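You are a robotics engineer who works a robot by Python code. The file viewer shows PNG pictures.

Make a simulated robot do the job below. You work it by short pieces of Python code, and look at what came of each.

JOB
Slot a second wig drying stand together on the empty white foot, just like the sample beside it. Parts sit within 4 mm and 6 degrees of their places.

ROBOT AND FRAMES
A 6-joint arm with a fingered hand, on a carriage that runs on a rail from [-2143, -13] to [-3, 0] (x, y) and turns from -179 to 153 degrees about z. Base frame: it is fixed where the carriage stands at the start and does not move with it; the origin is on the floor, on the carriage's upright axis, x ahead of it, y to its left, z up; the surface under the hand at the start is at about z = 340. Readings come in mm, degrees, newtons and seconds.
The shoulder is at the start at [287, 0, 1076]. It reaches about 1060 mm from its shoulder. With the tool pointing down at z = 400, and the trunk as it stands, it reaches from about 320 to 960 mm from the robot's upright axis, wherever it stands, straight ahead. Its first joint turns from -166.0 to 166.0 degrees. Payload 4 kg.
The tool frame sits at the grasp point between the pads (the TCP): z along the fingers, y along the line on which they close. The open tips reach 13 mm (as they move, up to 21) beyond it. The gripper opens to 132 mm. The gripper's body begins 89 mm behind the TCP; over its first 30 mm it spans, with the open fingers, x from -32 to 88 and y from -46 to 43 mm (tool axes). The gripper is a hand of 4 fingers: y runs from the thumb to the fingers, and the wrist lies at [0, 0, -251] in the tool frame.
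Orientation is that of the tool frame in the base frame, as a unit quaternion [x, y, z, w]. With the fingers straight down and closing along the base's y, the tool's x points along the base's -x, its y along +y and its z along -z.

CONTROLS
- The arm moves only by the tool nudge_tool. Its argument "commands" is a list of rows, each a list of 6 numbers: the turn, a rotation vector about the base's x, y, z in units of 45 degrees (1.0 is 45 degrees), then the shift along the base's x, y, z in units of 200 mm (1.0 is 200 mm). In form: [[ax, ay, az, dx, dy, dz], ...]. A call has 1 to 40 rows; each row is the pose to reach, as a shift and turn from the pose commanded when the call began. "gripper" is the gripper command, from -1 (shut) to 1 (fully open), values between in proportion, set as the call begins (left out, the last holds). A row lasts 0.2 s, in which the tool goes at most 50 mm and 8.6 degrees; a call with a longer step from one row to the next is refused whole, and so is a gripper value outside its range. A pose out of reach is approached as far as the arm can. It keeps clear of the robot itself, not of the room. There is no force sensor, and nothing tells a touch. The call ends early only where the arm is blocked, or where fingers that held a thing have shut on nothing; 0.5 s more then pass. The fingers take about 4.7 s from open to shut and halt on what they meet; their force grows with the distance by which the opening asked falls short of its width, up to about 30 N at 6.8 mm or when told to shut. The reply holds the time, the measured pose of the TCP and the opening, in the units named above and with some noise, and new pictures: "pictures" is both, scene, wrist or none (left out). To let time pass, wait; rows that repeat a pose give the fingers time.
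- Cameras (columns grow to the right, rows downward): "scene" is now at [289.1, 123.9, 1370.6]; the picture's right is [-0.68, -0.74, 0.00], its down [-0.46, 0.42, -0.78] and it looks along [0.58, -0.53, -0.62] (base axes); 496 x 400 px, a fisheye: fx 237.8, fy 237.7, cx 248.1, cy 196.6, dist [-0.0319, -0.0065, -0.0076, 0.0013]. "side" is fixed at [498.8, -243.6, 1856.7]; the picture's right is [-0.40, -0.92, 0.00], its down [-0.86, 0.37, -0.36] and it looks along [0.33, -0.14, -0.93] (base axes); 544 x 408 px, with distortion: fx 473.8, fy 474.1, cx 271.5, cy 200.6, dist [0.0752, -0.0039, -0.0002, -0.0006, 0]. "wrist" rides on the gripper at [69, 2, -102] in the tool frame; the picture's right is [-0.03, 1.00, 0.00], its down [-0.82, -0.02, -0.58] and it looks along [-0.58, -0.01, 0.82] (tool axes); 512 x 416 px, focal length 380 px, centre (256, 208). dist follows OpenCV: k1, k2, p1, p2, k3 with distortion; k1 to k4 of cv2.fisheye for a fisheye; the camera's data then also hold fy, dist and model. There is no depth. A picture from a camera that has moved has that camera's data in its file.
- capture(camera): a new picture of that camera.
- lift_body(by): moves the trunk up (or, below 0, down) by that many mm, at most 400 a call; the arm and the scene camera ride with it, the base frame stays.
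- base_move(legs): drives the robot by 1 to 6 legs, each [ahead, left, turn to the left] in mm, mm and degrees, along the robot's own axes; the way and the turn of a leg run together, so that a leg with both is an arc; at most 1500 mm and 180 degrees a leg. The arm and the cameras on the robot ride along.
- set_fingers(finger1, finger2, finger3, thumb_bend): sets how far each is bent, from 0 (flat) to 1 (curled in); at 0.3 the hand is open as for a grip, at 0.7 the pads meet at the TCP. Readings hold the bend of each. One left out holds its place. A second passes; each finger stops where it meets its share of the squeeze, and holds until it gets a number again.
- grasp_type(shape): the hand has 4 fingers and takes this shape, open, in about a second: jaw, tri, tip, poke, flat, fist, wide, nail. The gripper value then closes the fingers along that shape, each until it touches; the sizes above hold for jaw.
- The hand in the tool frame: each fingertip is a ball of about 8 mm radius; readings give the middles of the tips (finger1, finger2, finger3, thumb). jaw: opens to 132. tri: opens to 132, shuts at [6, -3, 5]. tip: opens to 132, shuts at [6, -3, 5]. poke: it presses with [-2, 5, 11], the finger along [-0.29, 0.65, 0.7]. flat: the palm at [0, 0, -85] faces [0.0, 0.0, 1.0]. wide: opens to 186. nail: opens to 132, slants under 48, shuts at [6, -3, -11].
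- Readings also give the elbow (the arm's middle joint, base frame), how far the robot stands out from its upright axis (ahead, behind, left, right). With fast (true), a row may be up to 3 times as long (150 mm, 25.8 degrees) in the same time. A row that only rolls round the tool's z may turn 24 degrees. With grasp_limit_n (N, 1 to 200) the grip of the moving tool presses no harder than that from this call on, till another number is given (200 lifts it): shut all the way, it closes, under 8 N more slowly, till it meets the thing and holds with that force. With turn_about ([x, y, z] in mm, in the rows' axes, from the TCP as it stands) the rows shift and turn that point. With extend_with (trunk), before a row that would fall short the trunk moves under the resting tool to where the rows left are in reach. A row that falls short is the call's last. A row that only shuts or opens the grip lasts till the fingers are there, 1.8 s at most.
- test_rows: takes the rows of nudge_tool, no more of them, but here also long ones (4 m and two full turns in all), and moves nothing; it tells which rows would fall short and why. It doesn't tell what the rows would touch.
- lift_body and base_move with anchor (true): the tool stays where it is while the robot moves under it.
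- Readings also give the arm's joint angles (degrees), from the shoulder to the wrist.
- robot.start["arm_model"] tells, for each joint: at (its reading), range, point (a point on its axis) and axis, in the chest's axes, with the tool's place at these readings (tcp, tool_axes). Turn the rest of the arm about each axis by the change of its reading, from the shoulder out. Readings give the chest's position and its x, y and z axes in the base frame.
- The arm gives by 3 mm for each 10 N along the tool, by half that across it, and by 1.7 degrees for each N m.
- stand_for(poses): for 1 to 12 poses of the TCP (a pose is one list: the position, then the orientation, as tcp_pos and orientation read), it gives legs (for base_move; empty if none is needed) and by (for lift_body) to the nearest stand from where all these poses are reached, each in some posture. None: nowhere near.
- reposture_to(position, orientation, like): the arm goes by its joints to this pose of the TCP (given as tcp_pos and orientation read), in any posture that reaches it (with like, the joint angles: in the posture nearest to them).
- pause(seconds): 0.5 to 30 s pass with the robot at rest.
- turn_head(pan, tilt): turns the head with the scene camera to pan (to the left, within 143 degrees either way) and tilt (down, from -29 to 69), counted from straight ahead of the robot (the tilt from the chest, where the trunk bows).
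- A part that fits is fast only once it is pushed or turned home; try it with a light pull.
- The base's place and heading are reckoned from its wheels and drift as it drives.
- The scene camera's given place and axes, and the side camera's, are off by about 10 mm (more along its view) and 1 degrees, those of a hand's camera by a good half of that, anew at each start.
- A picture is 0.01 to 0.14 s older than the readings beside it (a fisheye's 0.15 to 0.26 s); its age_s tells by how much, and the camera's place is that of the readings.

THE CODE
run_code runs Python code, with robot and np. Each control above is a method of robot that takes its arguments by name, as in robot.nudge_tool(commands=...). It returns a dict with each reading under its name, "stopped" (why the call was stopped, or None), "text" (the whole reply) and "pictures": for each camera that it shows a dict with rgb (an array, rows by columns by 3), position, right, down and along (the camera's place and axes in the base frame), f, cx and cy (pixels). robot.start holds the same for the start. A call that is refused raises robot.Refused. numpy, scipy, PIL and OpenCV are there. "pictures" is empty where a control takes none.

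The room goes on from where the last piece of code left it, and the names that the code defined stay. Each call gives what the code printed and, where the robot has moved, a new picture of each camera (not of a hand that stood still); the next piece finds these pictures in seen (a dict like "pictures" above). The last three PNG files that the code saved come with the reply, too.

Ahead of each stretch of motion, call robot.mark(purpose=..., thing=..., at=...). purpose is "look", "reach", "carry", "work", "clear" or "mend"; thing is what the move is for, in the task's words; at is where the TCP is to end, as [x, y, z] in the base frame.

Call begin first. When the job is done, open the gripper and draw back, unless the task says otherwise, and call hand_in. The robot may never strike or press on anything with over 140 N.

Request:
begin()

```text
The code runs in /workdir/runs/start0.
clock: 0.0
tcp_pos: [606.3, -2.9, 1060.6]
orientation: [-0.001, 1.0, 0.0, 0.0]
gripper_width: 131.9
shape: jaw
bend: [0.3, 0.3, 0.3, 0.3]
fingertips: [[17.2, 74.5, 5.5], [-18.1, 73.5, 5.4], [-18.3, -73.1, 4.6], [17.9, -74.3, 5.7]]
joint angles: [0.5, -6.4, 0.0, 132.9, 0.0, 53.6, -90.6]
elbow: [278.6, -2.3, 1503.0]
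trunk travel left (down, up): [-392.0, 236.0]
robot x, y, heading: [-0.3, 2.0, -0.2]
stands out: [654.0, 2374.0, 238.0, 238.0]
chest position: [286.7, 0.8, 1075.8]
chest axes: [[1.0, 0.0, 0.0], [0.0, 1.0, 0.0], [0.0, 0.0, 1.0]]
head pan, tilt: [-42.5, 38.4]
at 0 s; pictures: scene, wrist, side
```

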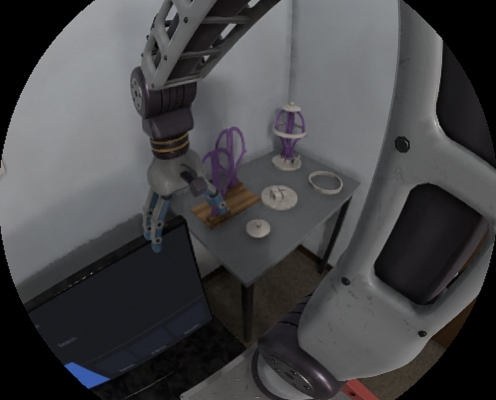

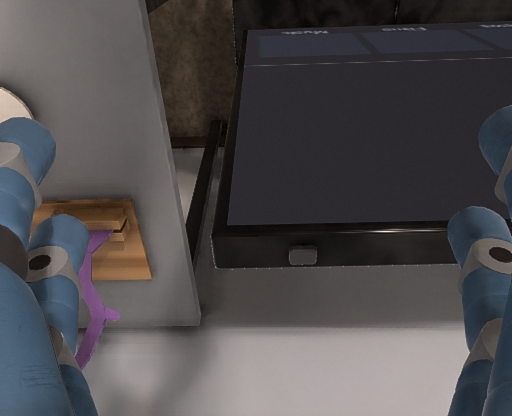

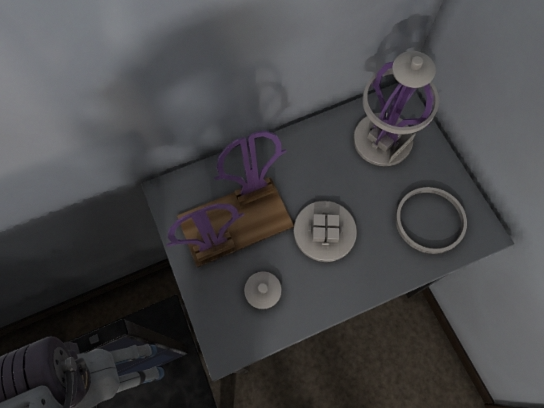

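```python
from PIL import Image
import cv2
print(robot.start.keys())
for k,v in robot.start.items():
    if k not in('pictures','text'): print(k,v)
P=robot.start['pictures']
for k,v in P.items():
    print(k,{a:b for a,b in v.items() if a!='rgb'})
def crop(p,box,s,name):
    im=Image.fromarray(p if isinstance(p,np.ndarray) else p['rgb']).crop(box)
    im=im.resize((im.width*s,im.height*s),Image.BICUBIC); im.save(name)
crop(P['side'],(130,30,530,390),3,'a.png')
crop(P['scene'],(170,85,370,265),6,'b.png')
```

```text
dict_keys(['stopped', 'text', 'clock', 'tcp_pos', 'orientation', 'gripper_width', 'shape', 'bend', 'fingertips', 'joint angles', 'elbow', 'trunk travel left (down, up)', 'robot x, y, heading', 'stands out', 'chest position', 'chest axes', 'head pan, tilt', 'pictures', 'arm_model'])
stopped None
clock 0.0
tcp_pos [606.3, -2.9, 1060.6]
orientation [-0.001, 1.0, 0.0, 0.0]
gripper_width 131.9
shape jaw
bend [0.3, 0.3, 0.3, 0.3]
fingertips [[17.2, 74.5, 5.5], [-18.1, 73.5, 5.4], [-18.3, -73.1, 4.6], [17.9, -74.3, 5.7]]
joint angles [0.5, -6.4, 0.0, 132.9, 0.0, 53.6, -90.6]
elbow [278.6, -2.3, 1503.0]
trunk travel left (down, up) [-392.0, 236.0]
robot x, y, heading [-0.3, 2.0, -0.2]
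stands out [654.0, 2374.0, 238.0, 238.0]
chest position [286.7, 0.8, 1075.8]
chest axes [[1.0, 0.0, 0.0], [0.0, 1.0, 0.0], [0.0, 0.0, 1.0]]
head pan, tilt [-42.5, 38.4]
arm_model {'at': [0.55, -6.45, 0.0, 132.89, 0.0, 53.55, -90.55], 'range': [[-164.0, 164.0], [-84.0, 118.0], [0.0, 0.0], [2.0, 147.0], [-164.0, 164.0], [-115.0, 115.0], [-172.0, 172.0]], 'point': [[0.0, 0.0, -162.5], [0.0, 0.0, 0.0], [-14.3, 0.1, 126.4], [-7.8, 0.1, 425.8], [112.8, -1.1, 386.6], [318.4, -3.0, 234.7], [318.4, -3.0, 164.7]], 'axis': [[0.0, 0.0, -1.0], [0.0096, 1.0, 0.0], [0.0, 0.0, 0.0], [0.0096, 1.0, 0.0], [0.8044, -0.0077, -0.5941], [0.0095, 1.0, 0.0], [0.0, 0.0, -1.0]], 'slides': [False, False, False, False, False, False, False], 'tcp': [318.4, -3.1, -16.7], 'tool_axes': [[-1.0, -0.0001, 0.0], [-0.0001, 1.0, 0.0], [0.0, 0.0, -1.0]]}
scene {'position': array([ 289.1,  123.9, 1370.6]), 'right': array([-0.6753, -0.7376,  0.    ]), 'down': array([-0.4578,  0.4191, -0.7841]), 'along': array([ 0.5783, -0.5294, -0.6207]), 'f': 237.8, 'cx': 248.1, 'cy': 196.6, 'fy': 237.7, 'dist': array([-0.0319, -0.0065, -0.0076,  0.0013]), 'model': 'fisheye', 'age_s': 0.231}
wrist {'position': array([ 534.6,   -0. , 1161.1]), 'right': array([ 2.510e-02,  9.997e-01, -1.000e-04]), 'down': array([ 0.8166, -0.0204,  0.5768]), 'along': array([ 0.5766, -0.0146, -0.8169]), 'f': 380.2, 'cx': 256.0, 'cy': 208.0, 'age_s': 0.104}
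side {'position': array([ 498.8, -243.6, 1856.7]), 'right': array([-0.3951, -0.9186,  0.    ]), 'down': array([-0.8583,  0.3691, -0.3564]), 'along': array([ 0.3274, -0.1408, -0.9343]), 'f': 473.8, 'cx': 271.5, 'cy': 200.6, 'fy': 474.1, 'dist': array([ 0.0752, -0.0039, -0.0002, -0.0006,  0.    ]), 'model': 'radial', 'age_s': 0.089}
at 0 s; pictures: a.png, b.png
```

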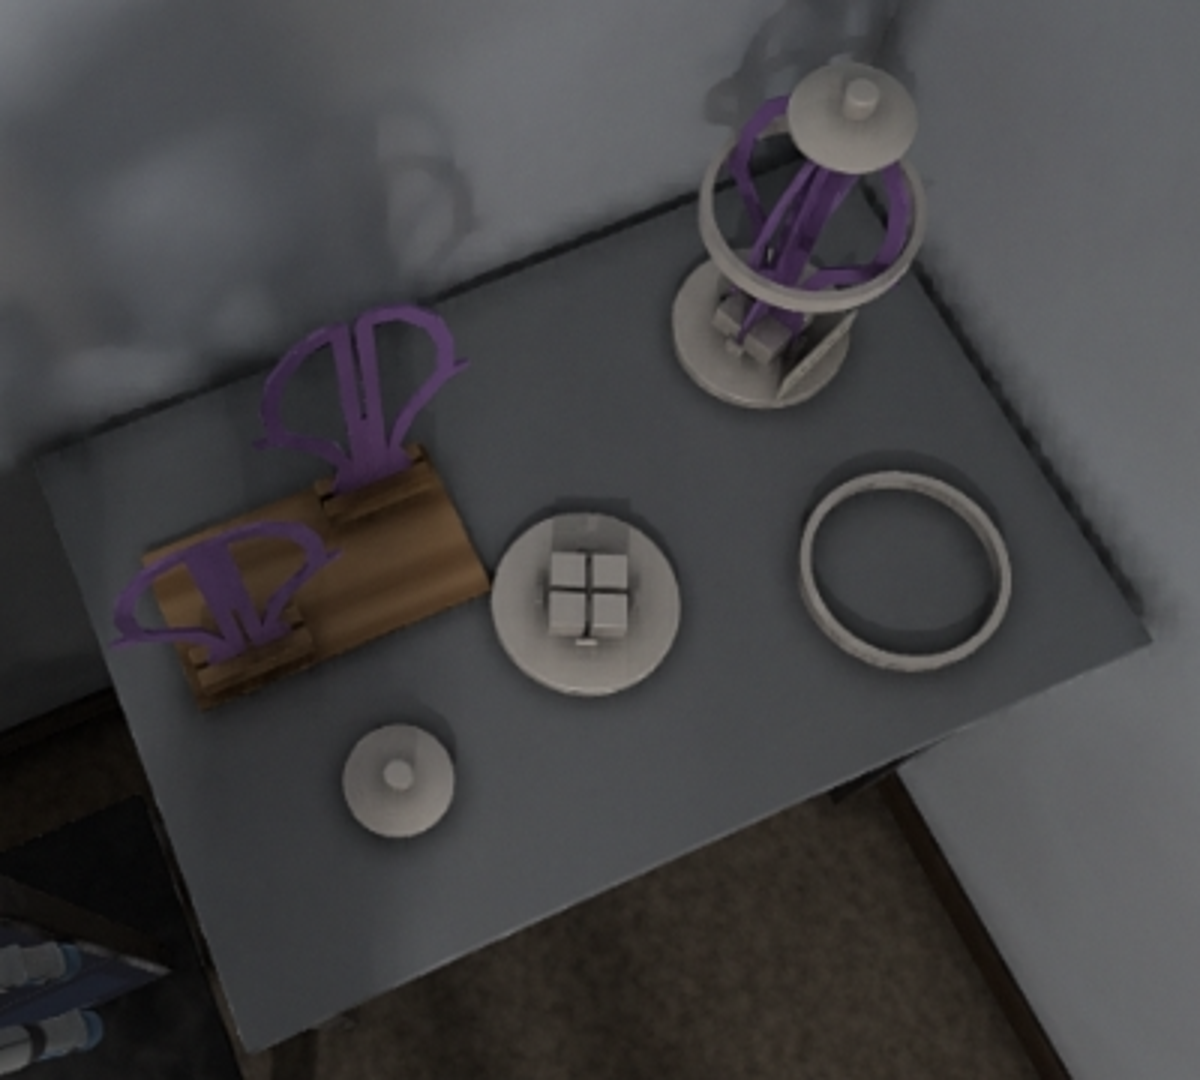

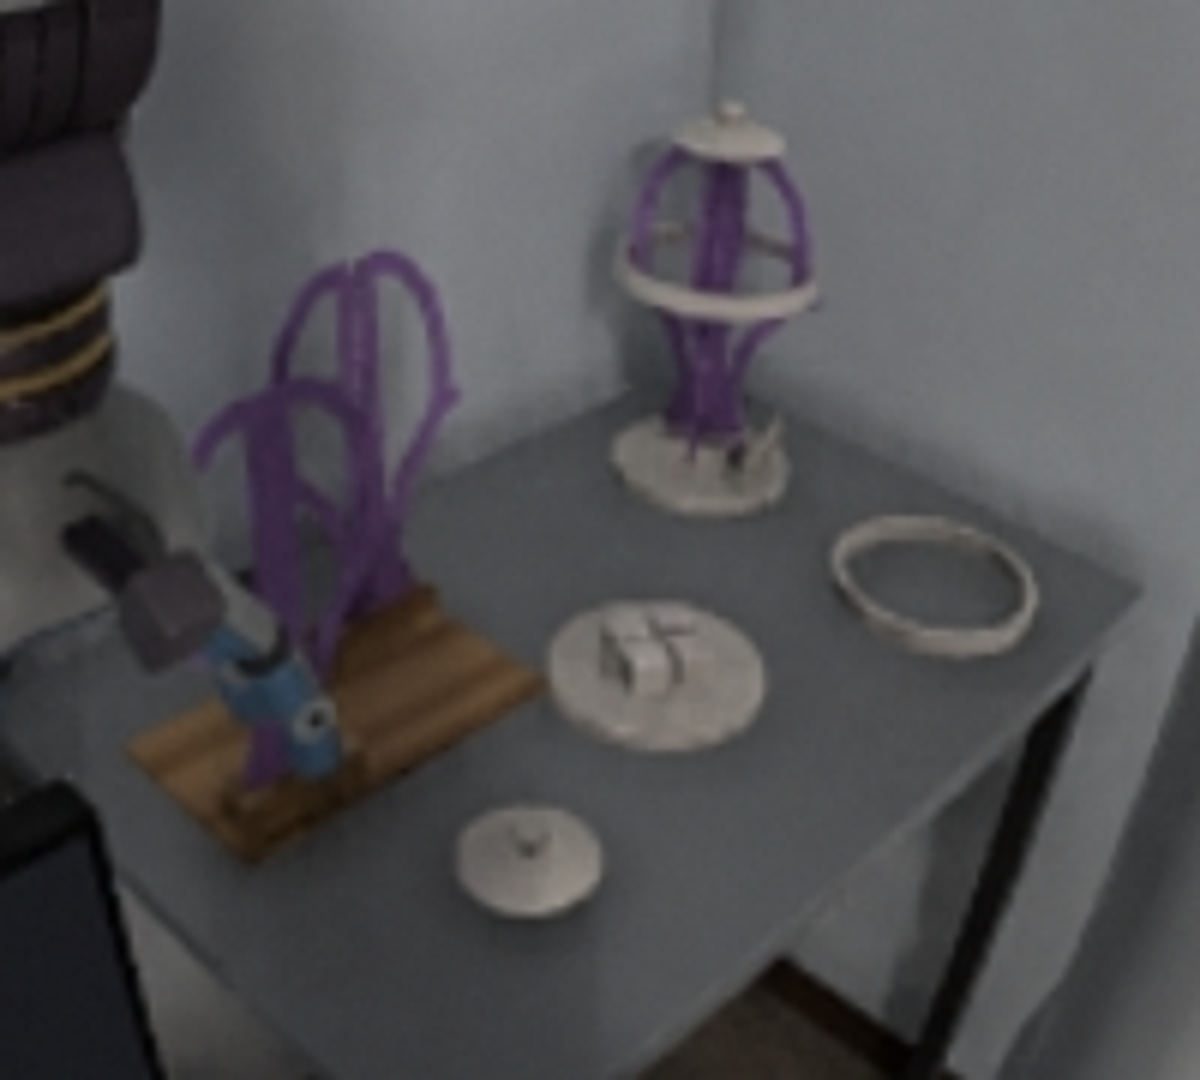

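```python
from scipy.spatial.transform import Rotation as Rot
from scipy.optimize import least_squares
np.set_printoptions(precision=2,suppress=True,linewidth=150)
def avg(cam,n=12):
    acc=[];
    for i in range(n):
        r=robot.capture(camera=cam); p=r['pictures'][cam]; acc.append(p)
    p=dict(acc[-1]); p['rgbf']=np.mean([a['rgb'].astype(float) for a in acc],0); p['rgb']=p['rgbf'].round().astype(np.uint8)
    for k in ('position','right','down','along'): p[k]=np.mean([a[k] for a in acc],0)
    return p
def Rc(p): return np.array([p['right'],p['down'],p['along']],float)
def K(p): return np.array([[p['f'],0,p['cx']],[0,p.get('fy',p['f']),p['cy']],[0,0,1.]])
def proj(p,X):
    X=np.atleast_2d(np.array(X,float)); c=(X-p['position'])@Rc(p).T
    m=p.get('model')
    if m=='fisheye':
        uv,_=cv2.fisheye.projectPoints(c.reshape(-1,1,3),np.zeros(3),np.zeros(3),K(p),np.array(p['dist'],float))
    elif m is None:
        return c[:,:2]/c[:,2:]*p['f']+[p['cx'],p['cy']]
    else:
        uv,_=cv2.projectPoints(c.reshape(-1,1,3),np.zeros(3),np.zeros(3),K(p),np.array(p['dist'],float))
    return uv.reshape(-1,2)
def ray(p,uv):
    uv=np.array(uv,float).reshape(1,1,2); m=p.get('model')
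    if m=='fisheye': n=cv2.fisheye.undistortPoints(uv,K(p),np.array(p['dist'],float))
    elif m is None: n=(uv-[p['cx'],p['cy']])/p['f']
    else: n=cv2.undistortPoints(uv,K(p),np.array(p['dist'],float))
    d=np.append(n.ravel(),1)@Rc(p); return d/np.linalg.norm(d)
def onz(p,uv,z):
    d=ray(p,uv); o=np.array(p['position']); return o+d*(z-o[2])/d[2]
def tri(*obs):
    A=np.zeros((3,3));b=np.zeros(3)
    for p,uv in obs:
        d=ray(p,uv);M=np.eye(3)-np.outer(d,d);A+=M;b+=M@p['position']
    X=np.linalg.solve(A,b)
    return X,[np.linalg.norm(np.cross(X-p['position'],ray(p,uv))) for p,uv in obs]
S0=avg('side');C0=avg('scene')
def crop(p,box,s,name,gain=1.0,pts=None,lines=None,gam=1.0):
    a=p if isinstance(p,np.ndarray) else p.get('rgbf',p['rgb'])
    a=np.asarray(a,np.float32)[box[1]:box[3],box[0]:box[2]]
    a=cv2.resize(a,None,fx=s,fy=s,interpolation=cv2.INTER_CUBIC)
    a=np.ascontiguousarray((255*np.clip(a*gain/255,0,1)**gam).astype(np.uint8))
    T=lambda q:((np.array(q,float)-box[:2]+.5)*s-.5)
    if pts is not None:
        for q in pts: cv2.circle(a,tuple(int(round(x)) for x in T(q)),2,(255,0,0),-1)
    if lines is not None:
        for L in lines: cv2.polylines(a,[(T(L)*16).round().astype(np.int32)],False,(0,255,0),1,cv2.LINE_AA,4)
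    Image.fromarray(a).save(name)
def un(q,box,s): return (np.array(q,float)+.5)/s-.5+box[:2]
bs=(130,30);bc=(170,85)
for n,a,b in [('corner R',(1152,638),(1142,587)),('capknob',(398,774),(530,833)),('sampleknob',(862,93),(732,106)),('foot',(588,592),(643,635)),('ring',(905,568),(935,580)),('plateA top',(352,322),(352,262)),('rack corner',(490,588),(548,682))]:
    print(n,*tri((S0,un(a,bs,3)),(C0,un(b,bc,6))))
print(tri((S0,un((250,1050),bs,3)),(C0,(246,284))))
crop(S0,(340,40,450,175),8,'a.png',1.6)
crop(S0,(160,120,300,270),7,'b.png',1.8)
crop(S0,(235,190,365,315),8,'c.png',1.6)
```

```text
corner R [ 566.89 -892.07  754.19] [np.float64(5.917201290279334), np.float64(5.917201290279484)]
capknob [ 693.22 -299.52  788.42] [np.float64(5.528361135121777), np.float64(5.5283611351214565)]
sampleknob [ 927.02 -731.46 1084.94] [np.float64(3.426539387559373), np.float64(3.42653938755942)]
foot [ 769.33 -488.34  792.68] [np.float64(11.00558369124434), np.float64(11.0055836912441)]
ring [ 690.34 -741.04  764.43] [np.float64(5.454349805585741), np.float64(5.4543498055857365)]
plateA top [ 925.63 -369.78 1047.99] [np.float64(6.0557034909912035), np.float64(6.055703490991285)]
rack corner [ 805.83 -427.09  764.47] [np.float64(5.42078724236878), np.float64(5.420787242368615)]
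(array([ 561.48, -125.47,  740.48]), [np.float64(6.470286097114752), np.float64(6.470286097114768)])
at 0 s; pictures: a.png, b.png, c.png
```

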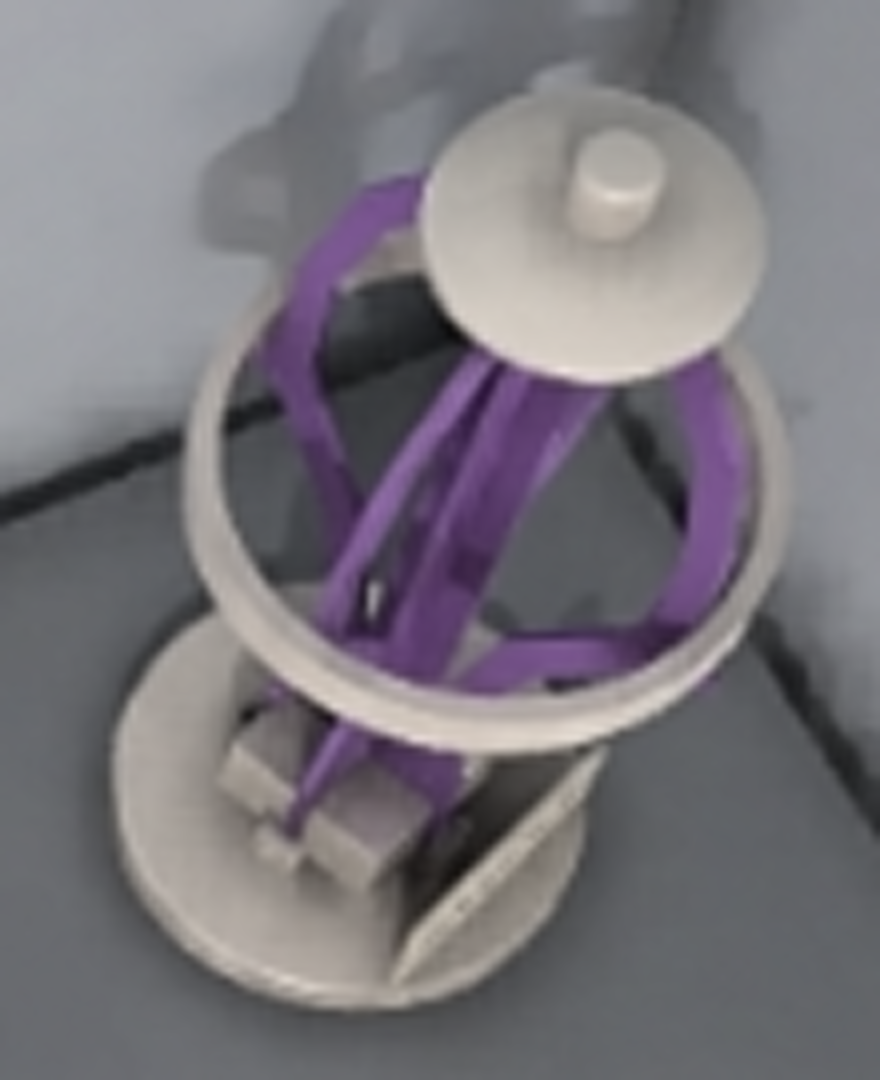

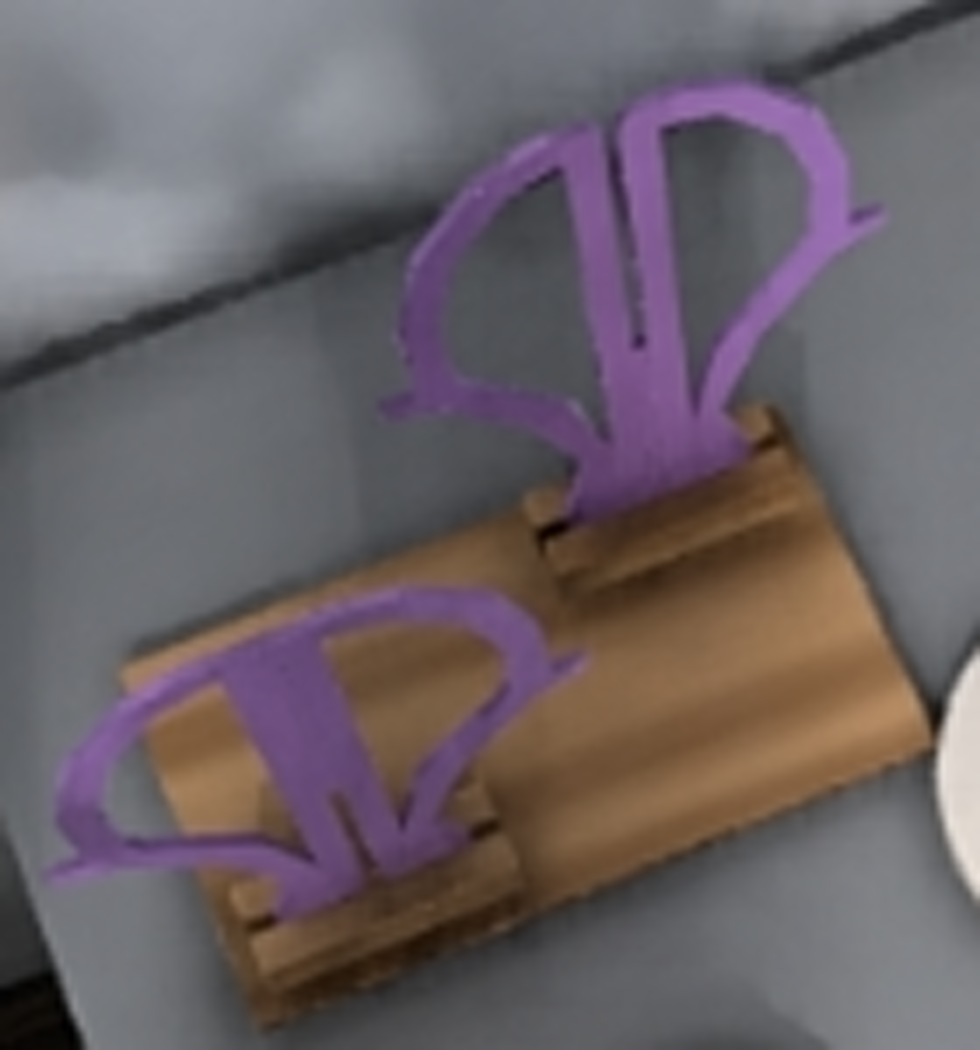

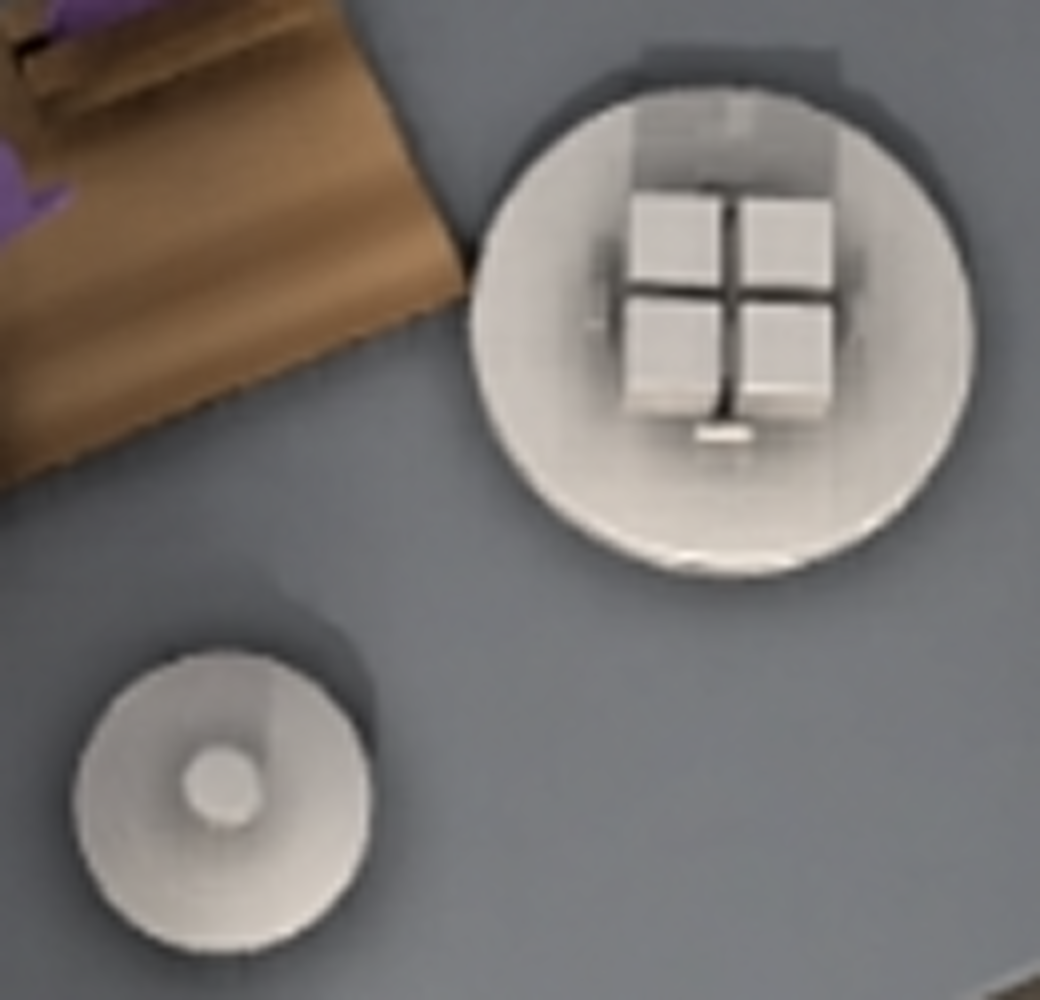

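```python
def onpl(p,uv,P0,n):
    d=ray(p,uv); o=np.array(p['position']); n=np.array(n,float); return o+d*((np.array(P0)-o)@n)/(d@n)
b=(160,120)
for n,q in dict(topL=(598,122),topR=(625,112),slotend=(640,345),tabL=(380,410),tabR=(886,210),botL=(565,520),botR=(750,452),spL=(562,165),spR=(662,130),wL=(410,395),wR=(850,215)).items():
    print('A',n,onpl(S0,un(q,b,7),(925,0,0),(1,0,0)))
for n,q in dict(c1=(120,668),c2=(260,1025),c3=(935,735),c4=(775,420)).items(): print('rack',n,onz(S0,un(q,b,7),762))
for n,q in dict(A1=(540,540),A2=(782,440),B1=(245,928),B2=(497,828)).items(): print('slot',n,onz(S0,un(q,b,7),790))
for n,q in dict(top=(265,635),slotend=(337,795),tabL=(48,877),tabR=(588,657),botL=(275,915),botR=(465,838),spL=(222,685),spR=(322,642)).items():
    print('B',n,onpl(S0,un(q,b,7),(817,0,0),(1,0,0)))
b=(235,190)
for n,q in dict(c=(729,294),a=(629,192),b=(833,199),c2=(831,395),d=(625,388)).items(): print('foot',n,onz(S0,un(q,b,8),790))
for n,q in dict(l=(470,330),r=(975,335),cl=(75,800),cr=(372,800),kl=(183,783),kr=(260,783)).items(): print('foot',n,onz(S0,un(q,b,8),765))
for n,q in dict(l=(799,562),li=(811,562),r=(1011,575),ri=(998,575)).items(): print('ring',n,onz(S0,un(q,bs,3),765))
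for n,q in dict(a=(35,460),b=(250,1050),c=(1152,638)).items(): print('table',n,onz(S0,un(q,bs,3),750))
crop(C0,(120,50,260,260),5,'a.png',1.6)
crop(C0,(255,90,325,180),12,'b.png',1.6)
crop(S0,(0,310,200,408),5,'c.png',1.8)
```

```text
A topL [ 925.   -371.12 1043.05]
A topR [ 925.   -379.17 1042.93]
A slotend [ 925.   -376.98  891.24]
A tabL [ 925.   -291.42  916.74]
A tabR [ 925.   -462.05  919.58]
A botL [ 925.   -343.33  773.5 ]
A botR [ 925.   -413.92  768.8 ]
A spL [ 925.   -359.3  1026.67]
A spR [ 925.   -389.58 1024.99]
A wL [ 925.   -301.57  919.1 ]
A wR [ 925.   -449.54  925.87]
rack c1 [ 939.16 -181.6   762.  ]
rack c2 [ 801.1  -183.01  762.  ]
rack c3 [ 804.54 -432.23  762.  ]
rack c4 [ 935.58 -428.12  762.  ]
slot A1 [ 915.02 -331.12  790.  ]
slot A2 [ 916.46 -422.65  790.  ]
slot B1 [ 825.86 -191.09  790.  ]
slot B2 [ 824.83 -279.7   790.  ]
B top [ 817.   -235.01 1050.29]
B slotend [ 817.   -235.77  908.34]
B tabL [ 817.   -152.12  937.35]
B tabR [ 817.   -318.12  939.46]
B botL [ 817.   -202.8   819.61]
B botR [ 817.   -267.98  818.79]
B spL [ 817.   -219.63 1028.3 ]
B spR [ 817.   -247.89 1030.6 ]
foot c [ 762.51 -496.13  790.  ]
foot a [ 802.97 -482.58  790.  ]
foot b [ 777.05 -537.33  790.  ]
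foot c2 [ 722.97 -510.05  790.  ]
foot d [ 748.53 -455.79  790.  ]
foot l [ 789.17 -425.62  765.  ]
foot r [ 728.04 -564.17  765.  ]
foot cl [ 705.7  -263.75  765.  ]
foot cr [ 671.97 -342.    765.  ]
foot kl [ 697.9  -294.05  765.  ]
foot kr [ 689.14 -314.38  765.  ]
ring l [ 723.13 -668.41  765.  ]
ring li [ 719.35 -677.22  765.  ]
ring r [ 647.57 -817.01  765.  ]
ring ri [ 651.56 -807.66  765.  ]
table a [1059.79 -127.78  750.  ]
table b [ 555.9 -130.5  750. ]
table c [ 561.72 -897.17  750.  ]
at 0 s; pictures: a.png, b.png, c.png
```

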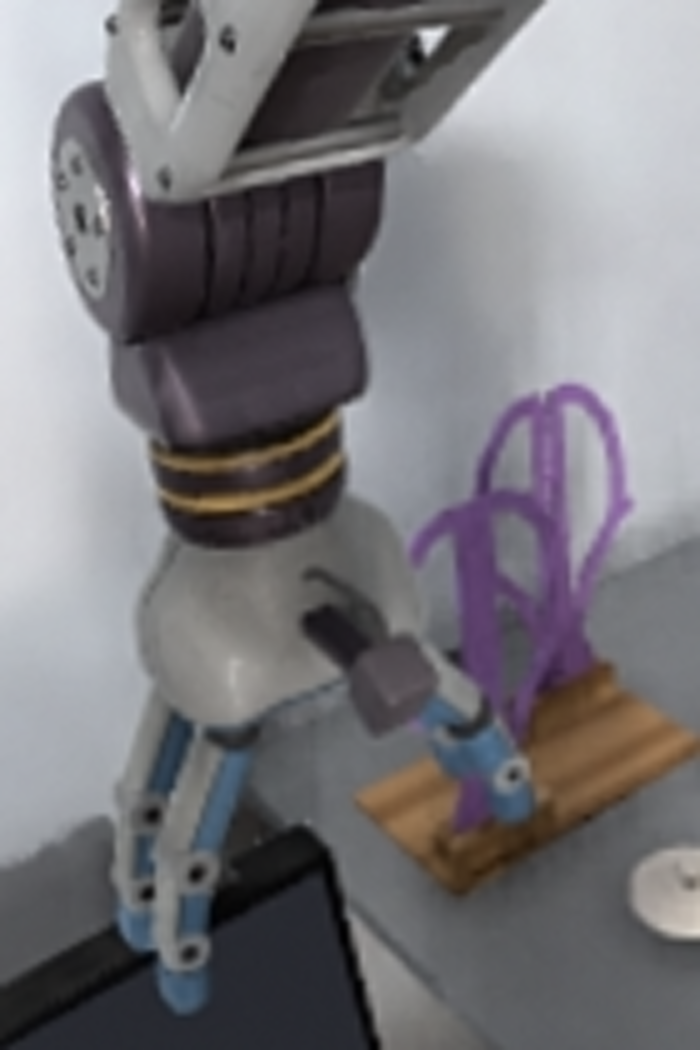

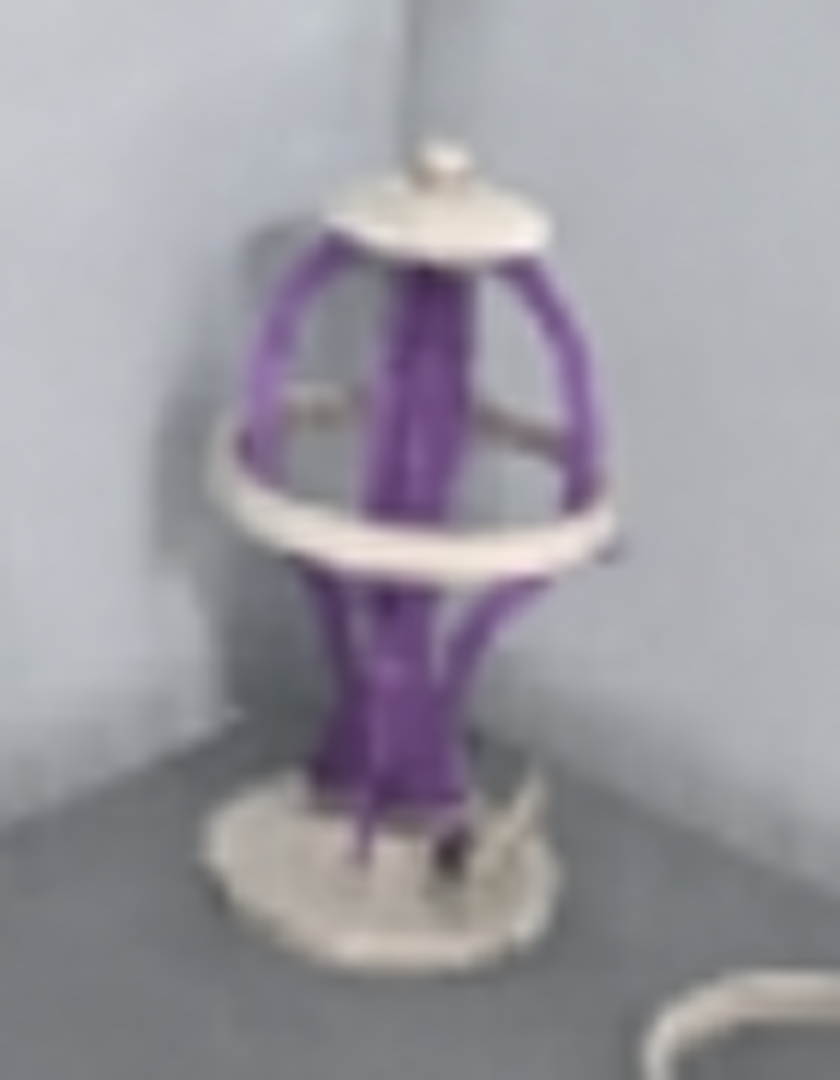

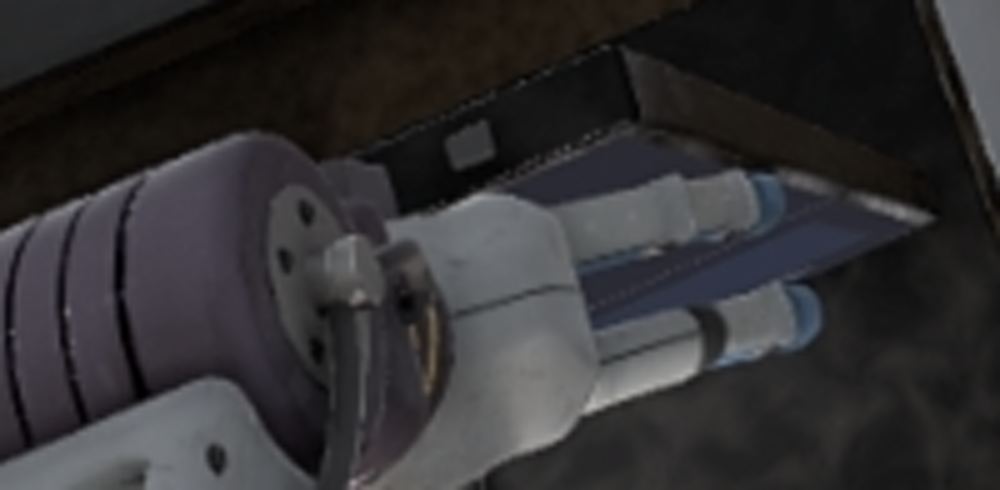

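```python
R0=Rot.from_quat([0,1,0,0])
def Ryaw(psi): return Rot.from_euler('z',psi,degrees=True)*R0
def pose(p,psi): return list(map(float,p))+list(map(float,Ryaw(psi).as_quat()))
ps=[pose((920,-376,1030),-90),pose((920,-376,1130),-90),pose((765,-493,1040),-115),pose((820,-235,1040),-90),pose((765,-493,1370),-25),pose((820,-235,1300),-90),pose((658,-668,762),-160),pose((690,-303,785),-25)]
print(robot.stand_for(poses=ps))
for p in ps: print(p[:3],robot.stand_for(poses=[p])['text'])
```

```text
{'stopped': None, 'text': 'legs: None\nby: None', 'legs': None, 'by': None, 'pictures': {}}
[920.0, -376.0, 1030.0] legs: [[0.0, 0.0, -15.0]]
by: 0.0
[920.0, -376.0, 1130.0] legs: None
by: None
[765.0, -493.0, 1040.0] legs: [[0.0, 0.0, -30.0]]
by: 0.0
[820.0, -235.0, 1040.0] legs: []
by: 0.0
[765.0, -493.0, 1370.0] legs: None
by: None
[820.0, -235.0, 1300.0] legs: []
by: 100.0
[658.0, -668.0, 762.0] legs: [[0.0, 0.0, -30.0]]
by: -100.0
[690.0, -303.0, 785.0] legs: []
by: 0.0
at 0 s; pictures: scene, wrist, side
```

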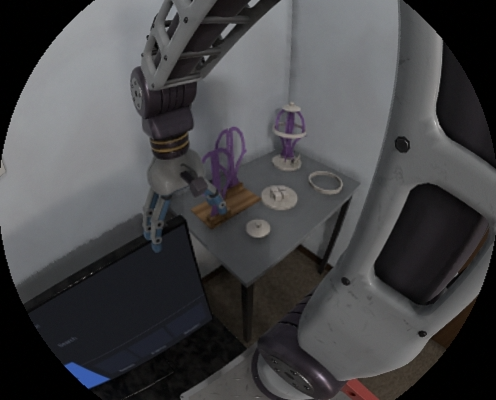

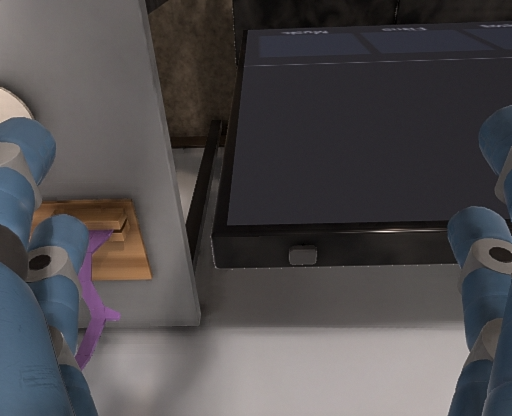

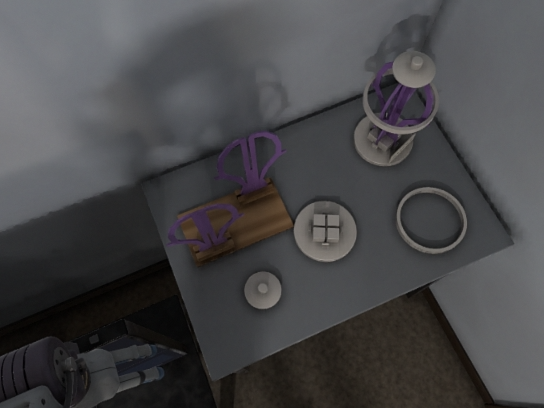

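```python
p0=np.array(robot.start['tcp_pos'])
for p,psi in [((920,-376,1030),-90),((920,-376,1130),-90),((765,-493,1040),-115),((765,-493,1370),-25),((765,-493,1340),-115),((658,-668,762),-160),((820,-235,1300),-90)]:
    r=robot.test_rows(commands=[[0,0,psi/45]+list((np.array(p)-p0)/200)])
    print(p,psi,r['text'])
for z in (1100,1150,1200,1250,1300,1340):
    print(z,[robot.stand_for(poses=[pose((765,-493,z),psi)])['text'].replace('\n',' ') for psi in (-25,-115)])
```

```text
(920, -376, 1030) -90 every row is in reach
fingertips at the last pose, as now bent (base frame): [[993.0, -358.0, 1024.0], [993.0, -394.0, 1024.0], [845.0, -394.0, 1024.0], [845.0, -358.0, 1024.0]]
(920, -376, 1130) -90 every row is in reach
fingertips at the last pose, as now bent (base frame): [[993.0, -358.0, 1124.0], [993.0, -394.0, 1124.0], [845.0, -394.0, 1124.0], [845.0, -358.0, 1124.0]]
(765, -493, 1040) -115 every row is in reach
fingertips at the last pose, as now bent (base frame): [[839.0, -508.0, 1034.0], [823.0, -541.0, 1034.0], [689.0, -478.0, 1034.0], [705.0, -446.0, 1034.0]]
(765, -493, 1370) -25 would fall short: row 1 (row 1: joint 5 at its end (1 is at the shoulder); short by 83.0 mm and 3.0 degrees; no clear posture reaches the last pose from here; with extend_with the robot looks for a place from which the rows are in reach)
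fingertips at the last pose, as now bent (base frame): [[779.0, -418.0, 1364.0], [812.0, -434.0, 1364.0], [749.0, -568.0, 1364.0], [716.0, -553.0, 1364.0]]
(765, -493, 1340) -115 would fall short: row 1 (row 1: joint 5 at its end (1 is at the shoulder); short by 62.0 mm and 12.0 degrees; no clear posture reaches the last pose from here; it does with the tool turned by [-13.0, -27.0, 0.0] degrees about the base axes; with extend_with the robot looks for a place from which the rows are in reach)
fingertips at the last pose, as now bent (base frame): [[839.0, -508.0, 1334.0], [823.0, -541.0, 1334.0], [689.0, -478.0, 1334.0], [705.0, -446.0, 1334.0]]
(658, -668, 762) -160 every row is in reach
fingertips at the last pose, as now bent (base frame): [[699.0, -732.0, 756.0], [665.0, -744.0, 756.0], [615.0, -605.0, 756.0], [649.0, -592.0, 756.0]]
(820, -235, 1300) -90 every row is in reach
fingertips at the last pose, as now bent (base frame): [[893.0, -217.0, 1294.0], [893.0, -253.0, 1294.0], [745.0, -253.0, 1294.0], [745.0, -217.0, 1294.0]]
1100 ['legs: [[0.0, 0.0, -30.0]] by: 0.0', 'legs: [[0.0, 0.0, -30.0]] by: 0.0']
1150 ['legs: [[0.0, 0.0, -30.0]] by: 0.0', 'legs: [[0.0, 0.0, -30.0]] by: 0.0']
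1200 ['legs: [[0.0, 0.0, -30.0]] by: 0.0', 'legs: [[0.0, 0.0, -30.0]] by: 0.0']
1250 ['legs: [[0.0, 0.0, -30.0]] by: 0.0', 'legs: [[0.0, 0.0, -30.0]] by: 0.0']
1300 ['legs: None by: None', 'legs: None by: None']
1340 ['legs: None by: None', 'legs: None by: None']
at 0 s; pictures: scene, wrist, side
```

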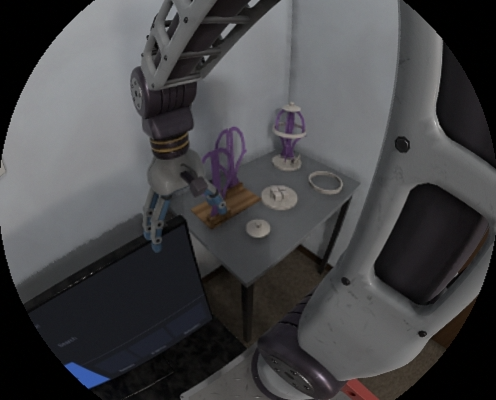

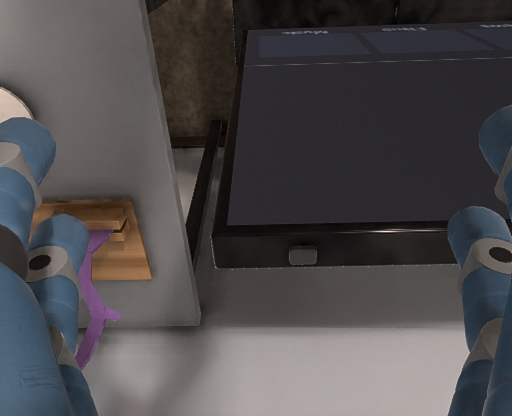

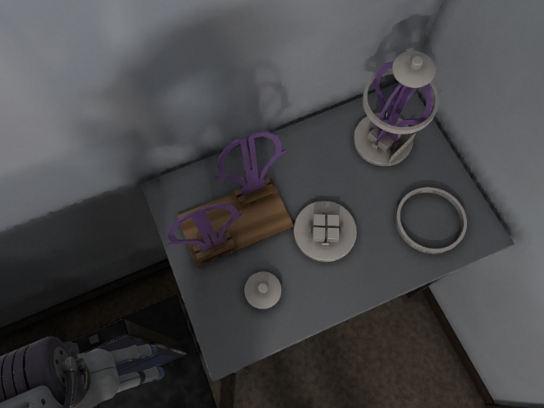

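```python
crop(C0,(0,200,496,400),3,'a.png',1.5,gam=0.7)
for uv,z in [((246,347),340),((180,398),340),((250,345),0),((360,390),0),((445,345),0),((322,272),0),((182,398),913),((255,342),913)]: print(uv,onz(C0,uv,z))
W0=P['wrist']
print(tri((W0,(214,266)),(C0,(181,215)),(S0,(123,319))))
print(tri((W0,(200,325)),(S0,un((35,460),bs,3))))
print(tri((W0,(151,279)),(S0,un((120,668),(160,120),7))))
```

```text
(246, 347) [496.47 -53.85 340.  ]
(180, 398) [472.98 326.12 340.  ]
(250, 345) [ 559.2  -137.94    0.  ]
(360, 390) [-146.81 -327.71    0.  ]
(445, 345) [-620.94 -930.06    0.  ]
(322, 272) [ 589.57 -852.3     0.  ]
(182, 398) [368.79 210.43 913.  ]
(255, 342) [377.59  25.09 913.  ]
(array([706.15, -36.43, 980.88]), [np.float64(4.870722259135753), np.float64(2.9167828506960567), np.float64(6.70978880133163)])
(array([1070.24, -118.23,  739.77]), [np.float64(9.470803166554958), np.float64(9.470803166554903)])
(array([ 949.27, -175.7 ,  748.28]), [np.float64(6.590619677042634), np.float64(6.590619677042672)])
at 0 s; pictures: a.png
```

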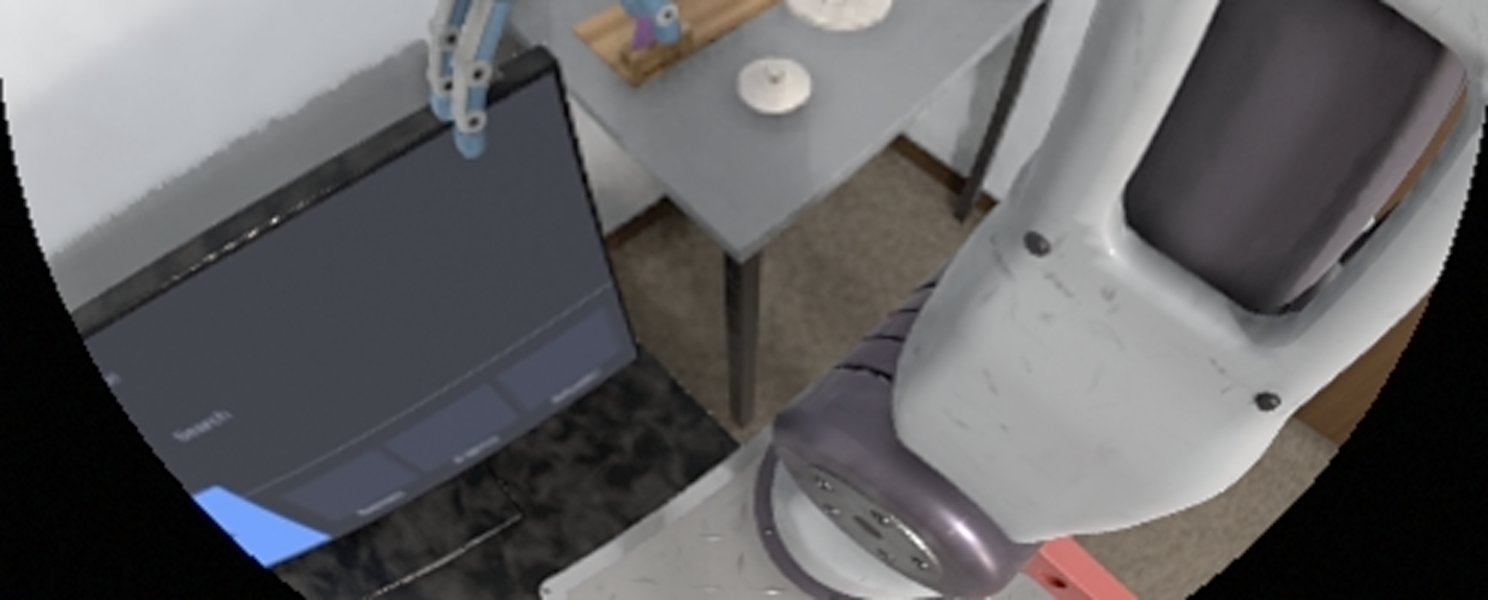

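```python
robot.mark(purpose="reach",thing="purple plate with the slot at the top",at=[922,-374,1035])
r=robot.lift_body(by=160); print(r['text'])
r=robot.base_move(legs=[[0,0,-32]]); print(r['text'])
r=robot.capture(camera='wrist'); print(r.keys()); print(r['text'])
```

```text
clock: 2.5
tcp_pos: [605.5, -3.2, 1218.5]
orientation: [-0.001, 1.0, 0.0, 0.0]
gripper_width: 131.9
shape: jaw
bend: [0.3, 0.3, 0.3, 0.3]
fingertips: [[17.2, 74.5, 5.5], [-18.1, 73.5, 5.4], [-18.3, -73.1, 4.6], [17.9, -74.3, 5.7]]
joint angles: [0.4, 6.6, 0.0, 118.5, 0.0, 55.0, -90.4]
elbow: [276.0, -1.6, 1655.3]
trunk travel left (down, up): [-552.0, 76.0]
robot x, y, heading: [-0.2, 2.0, -0.2]
stands out: [654.0, 2374.0, 238.0, 238.0]
chest position: [187.1, -0.8, 1237.9]
chest axes: [[1.0, 0.0, 0.0001], [0.0, 1.0, 0.0], [-0.0001, 0.0, 1.0]]
head pan, tilt: [-42.5, 38.4]
clock: 4.6
tcp_pos: [511.2, -323.3, 1219.5]
orientation: [0.276, 0.961, 0.0, 0.0]
gripper_width: 131.9
shape: jaw
bend: [0.3, 0.3, 0.3, 0.3]
fingertips: [[17.2, 74.5, 5.5], [-18.1, 73.5, 5.4], [-18.3, -73.1, 4.6], [17.9, -74.3, 5.7]]
joint angles: [0.5, 6.5, 0.0, 118.5, 0.0, 54.9, -90.5]
elbow: [231.3, -145.8, 1653.0]
trunk travel left (down, up): [-552.0, 76.0]
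robot x, y, heading: [-0.1, -2.5, -32.2]
stands out: [653.0, 2073.0, 242.0, 1383.0]
chest position: [157.7, -99.7, 1237.6]
chest axes: [[0.8473, -0.5311, 0.0], [0.5311, 0.8473, 0.0], [0.0, 0.0, 1.0]]
head pan, tilt: [-42.5, 38.4]
dict_keys(['stopped', 'text', 'taken', 'pictures'])
taken
at 5 s; pictures: scene, wrist, side
```

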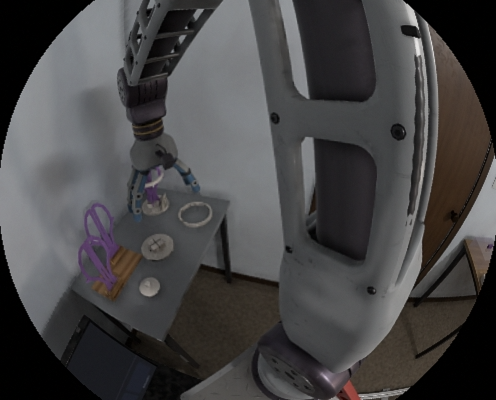

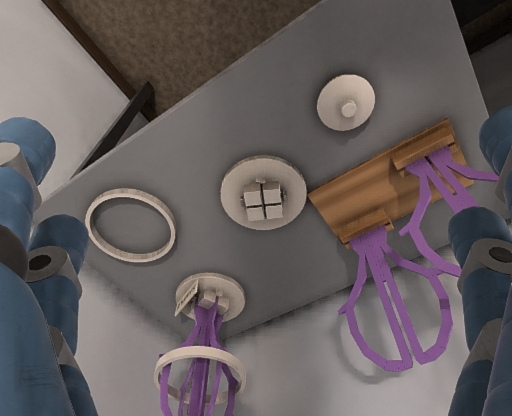

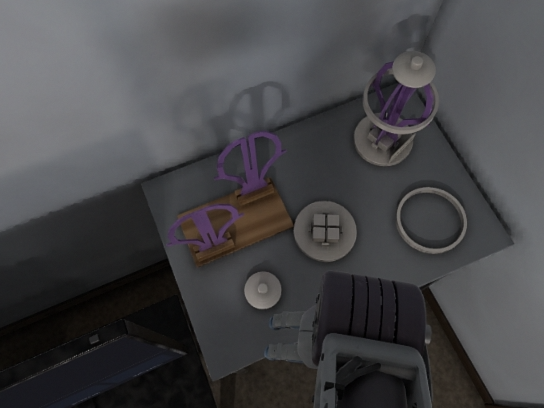

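```python
for i in range(3):
    p=robot.capture(camera='wrist')['pictures']['wrist']; print(p['position'],p['along']*1000,p['right']*1000,p['f'])
W1=avg('wrist');S1=avg('side',20);C1=avg('scene')
crop(W1,(210,145,320,245),10,'a.png',1.2)
crop(W1,(325,200,470,385),6,'b.png',1.3)
crop(W1,(75,175,265,416),5,'c.png',1.3)
```

```text
[ 452.2 -287.4 1321.7] [ 482.9 -318.4 -815.7] [551.3 834.4   0.6] 380.2
[ 452.2 -287.4 1321.7] [ 482.9 -318.4 -815.7] [551.3 834.4   0.6] 380.2
[ 452.2 -287.4 1321.7] [ 482.9 -318.4 -815.7] [551.3 834.4   0.6] 380.2
at 5 s; pictures: a.png, b.png, c.png
```

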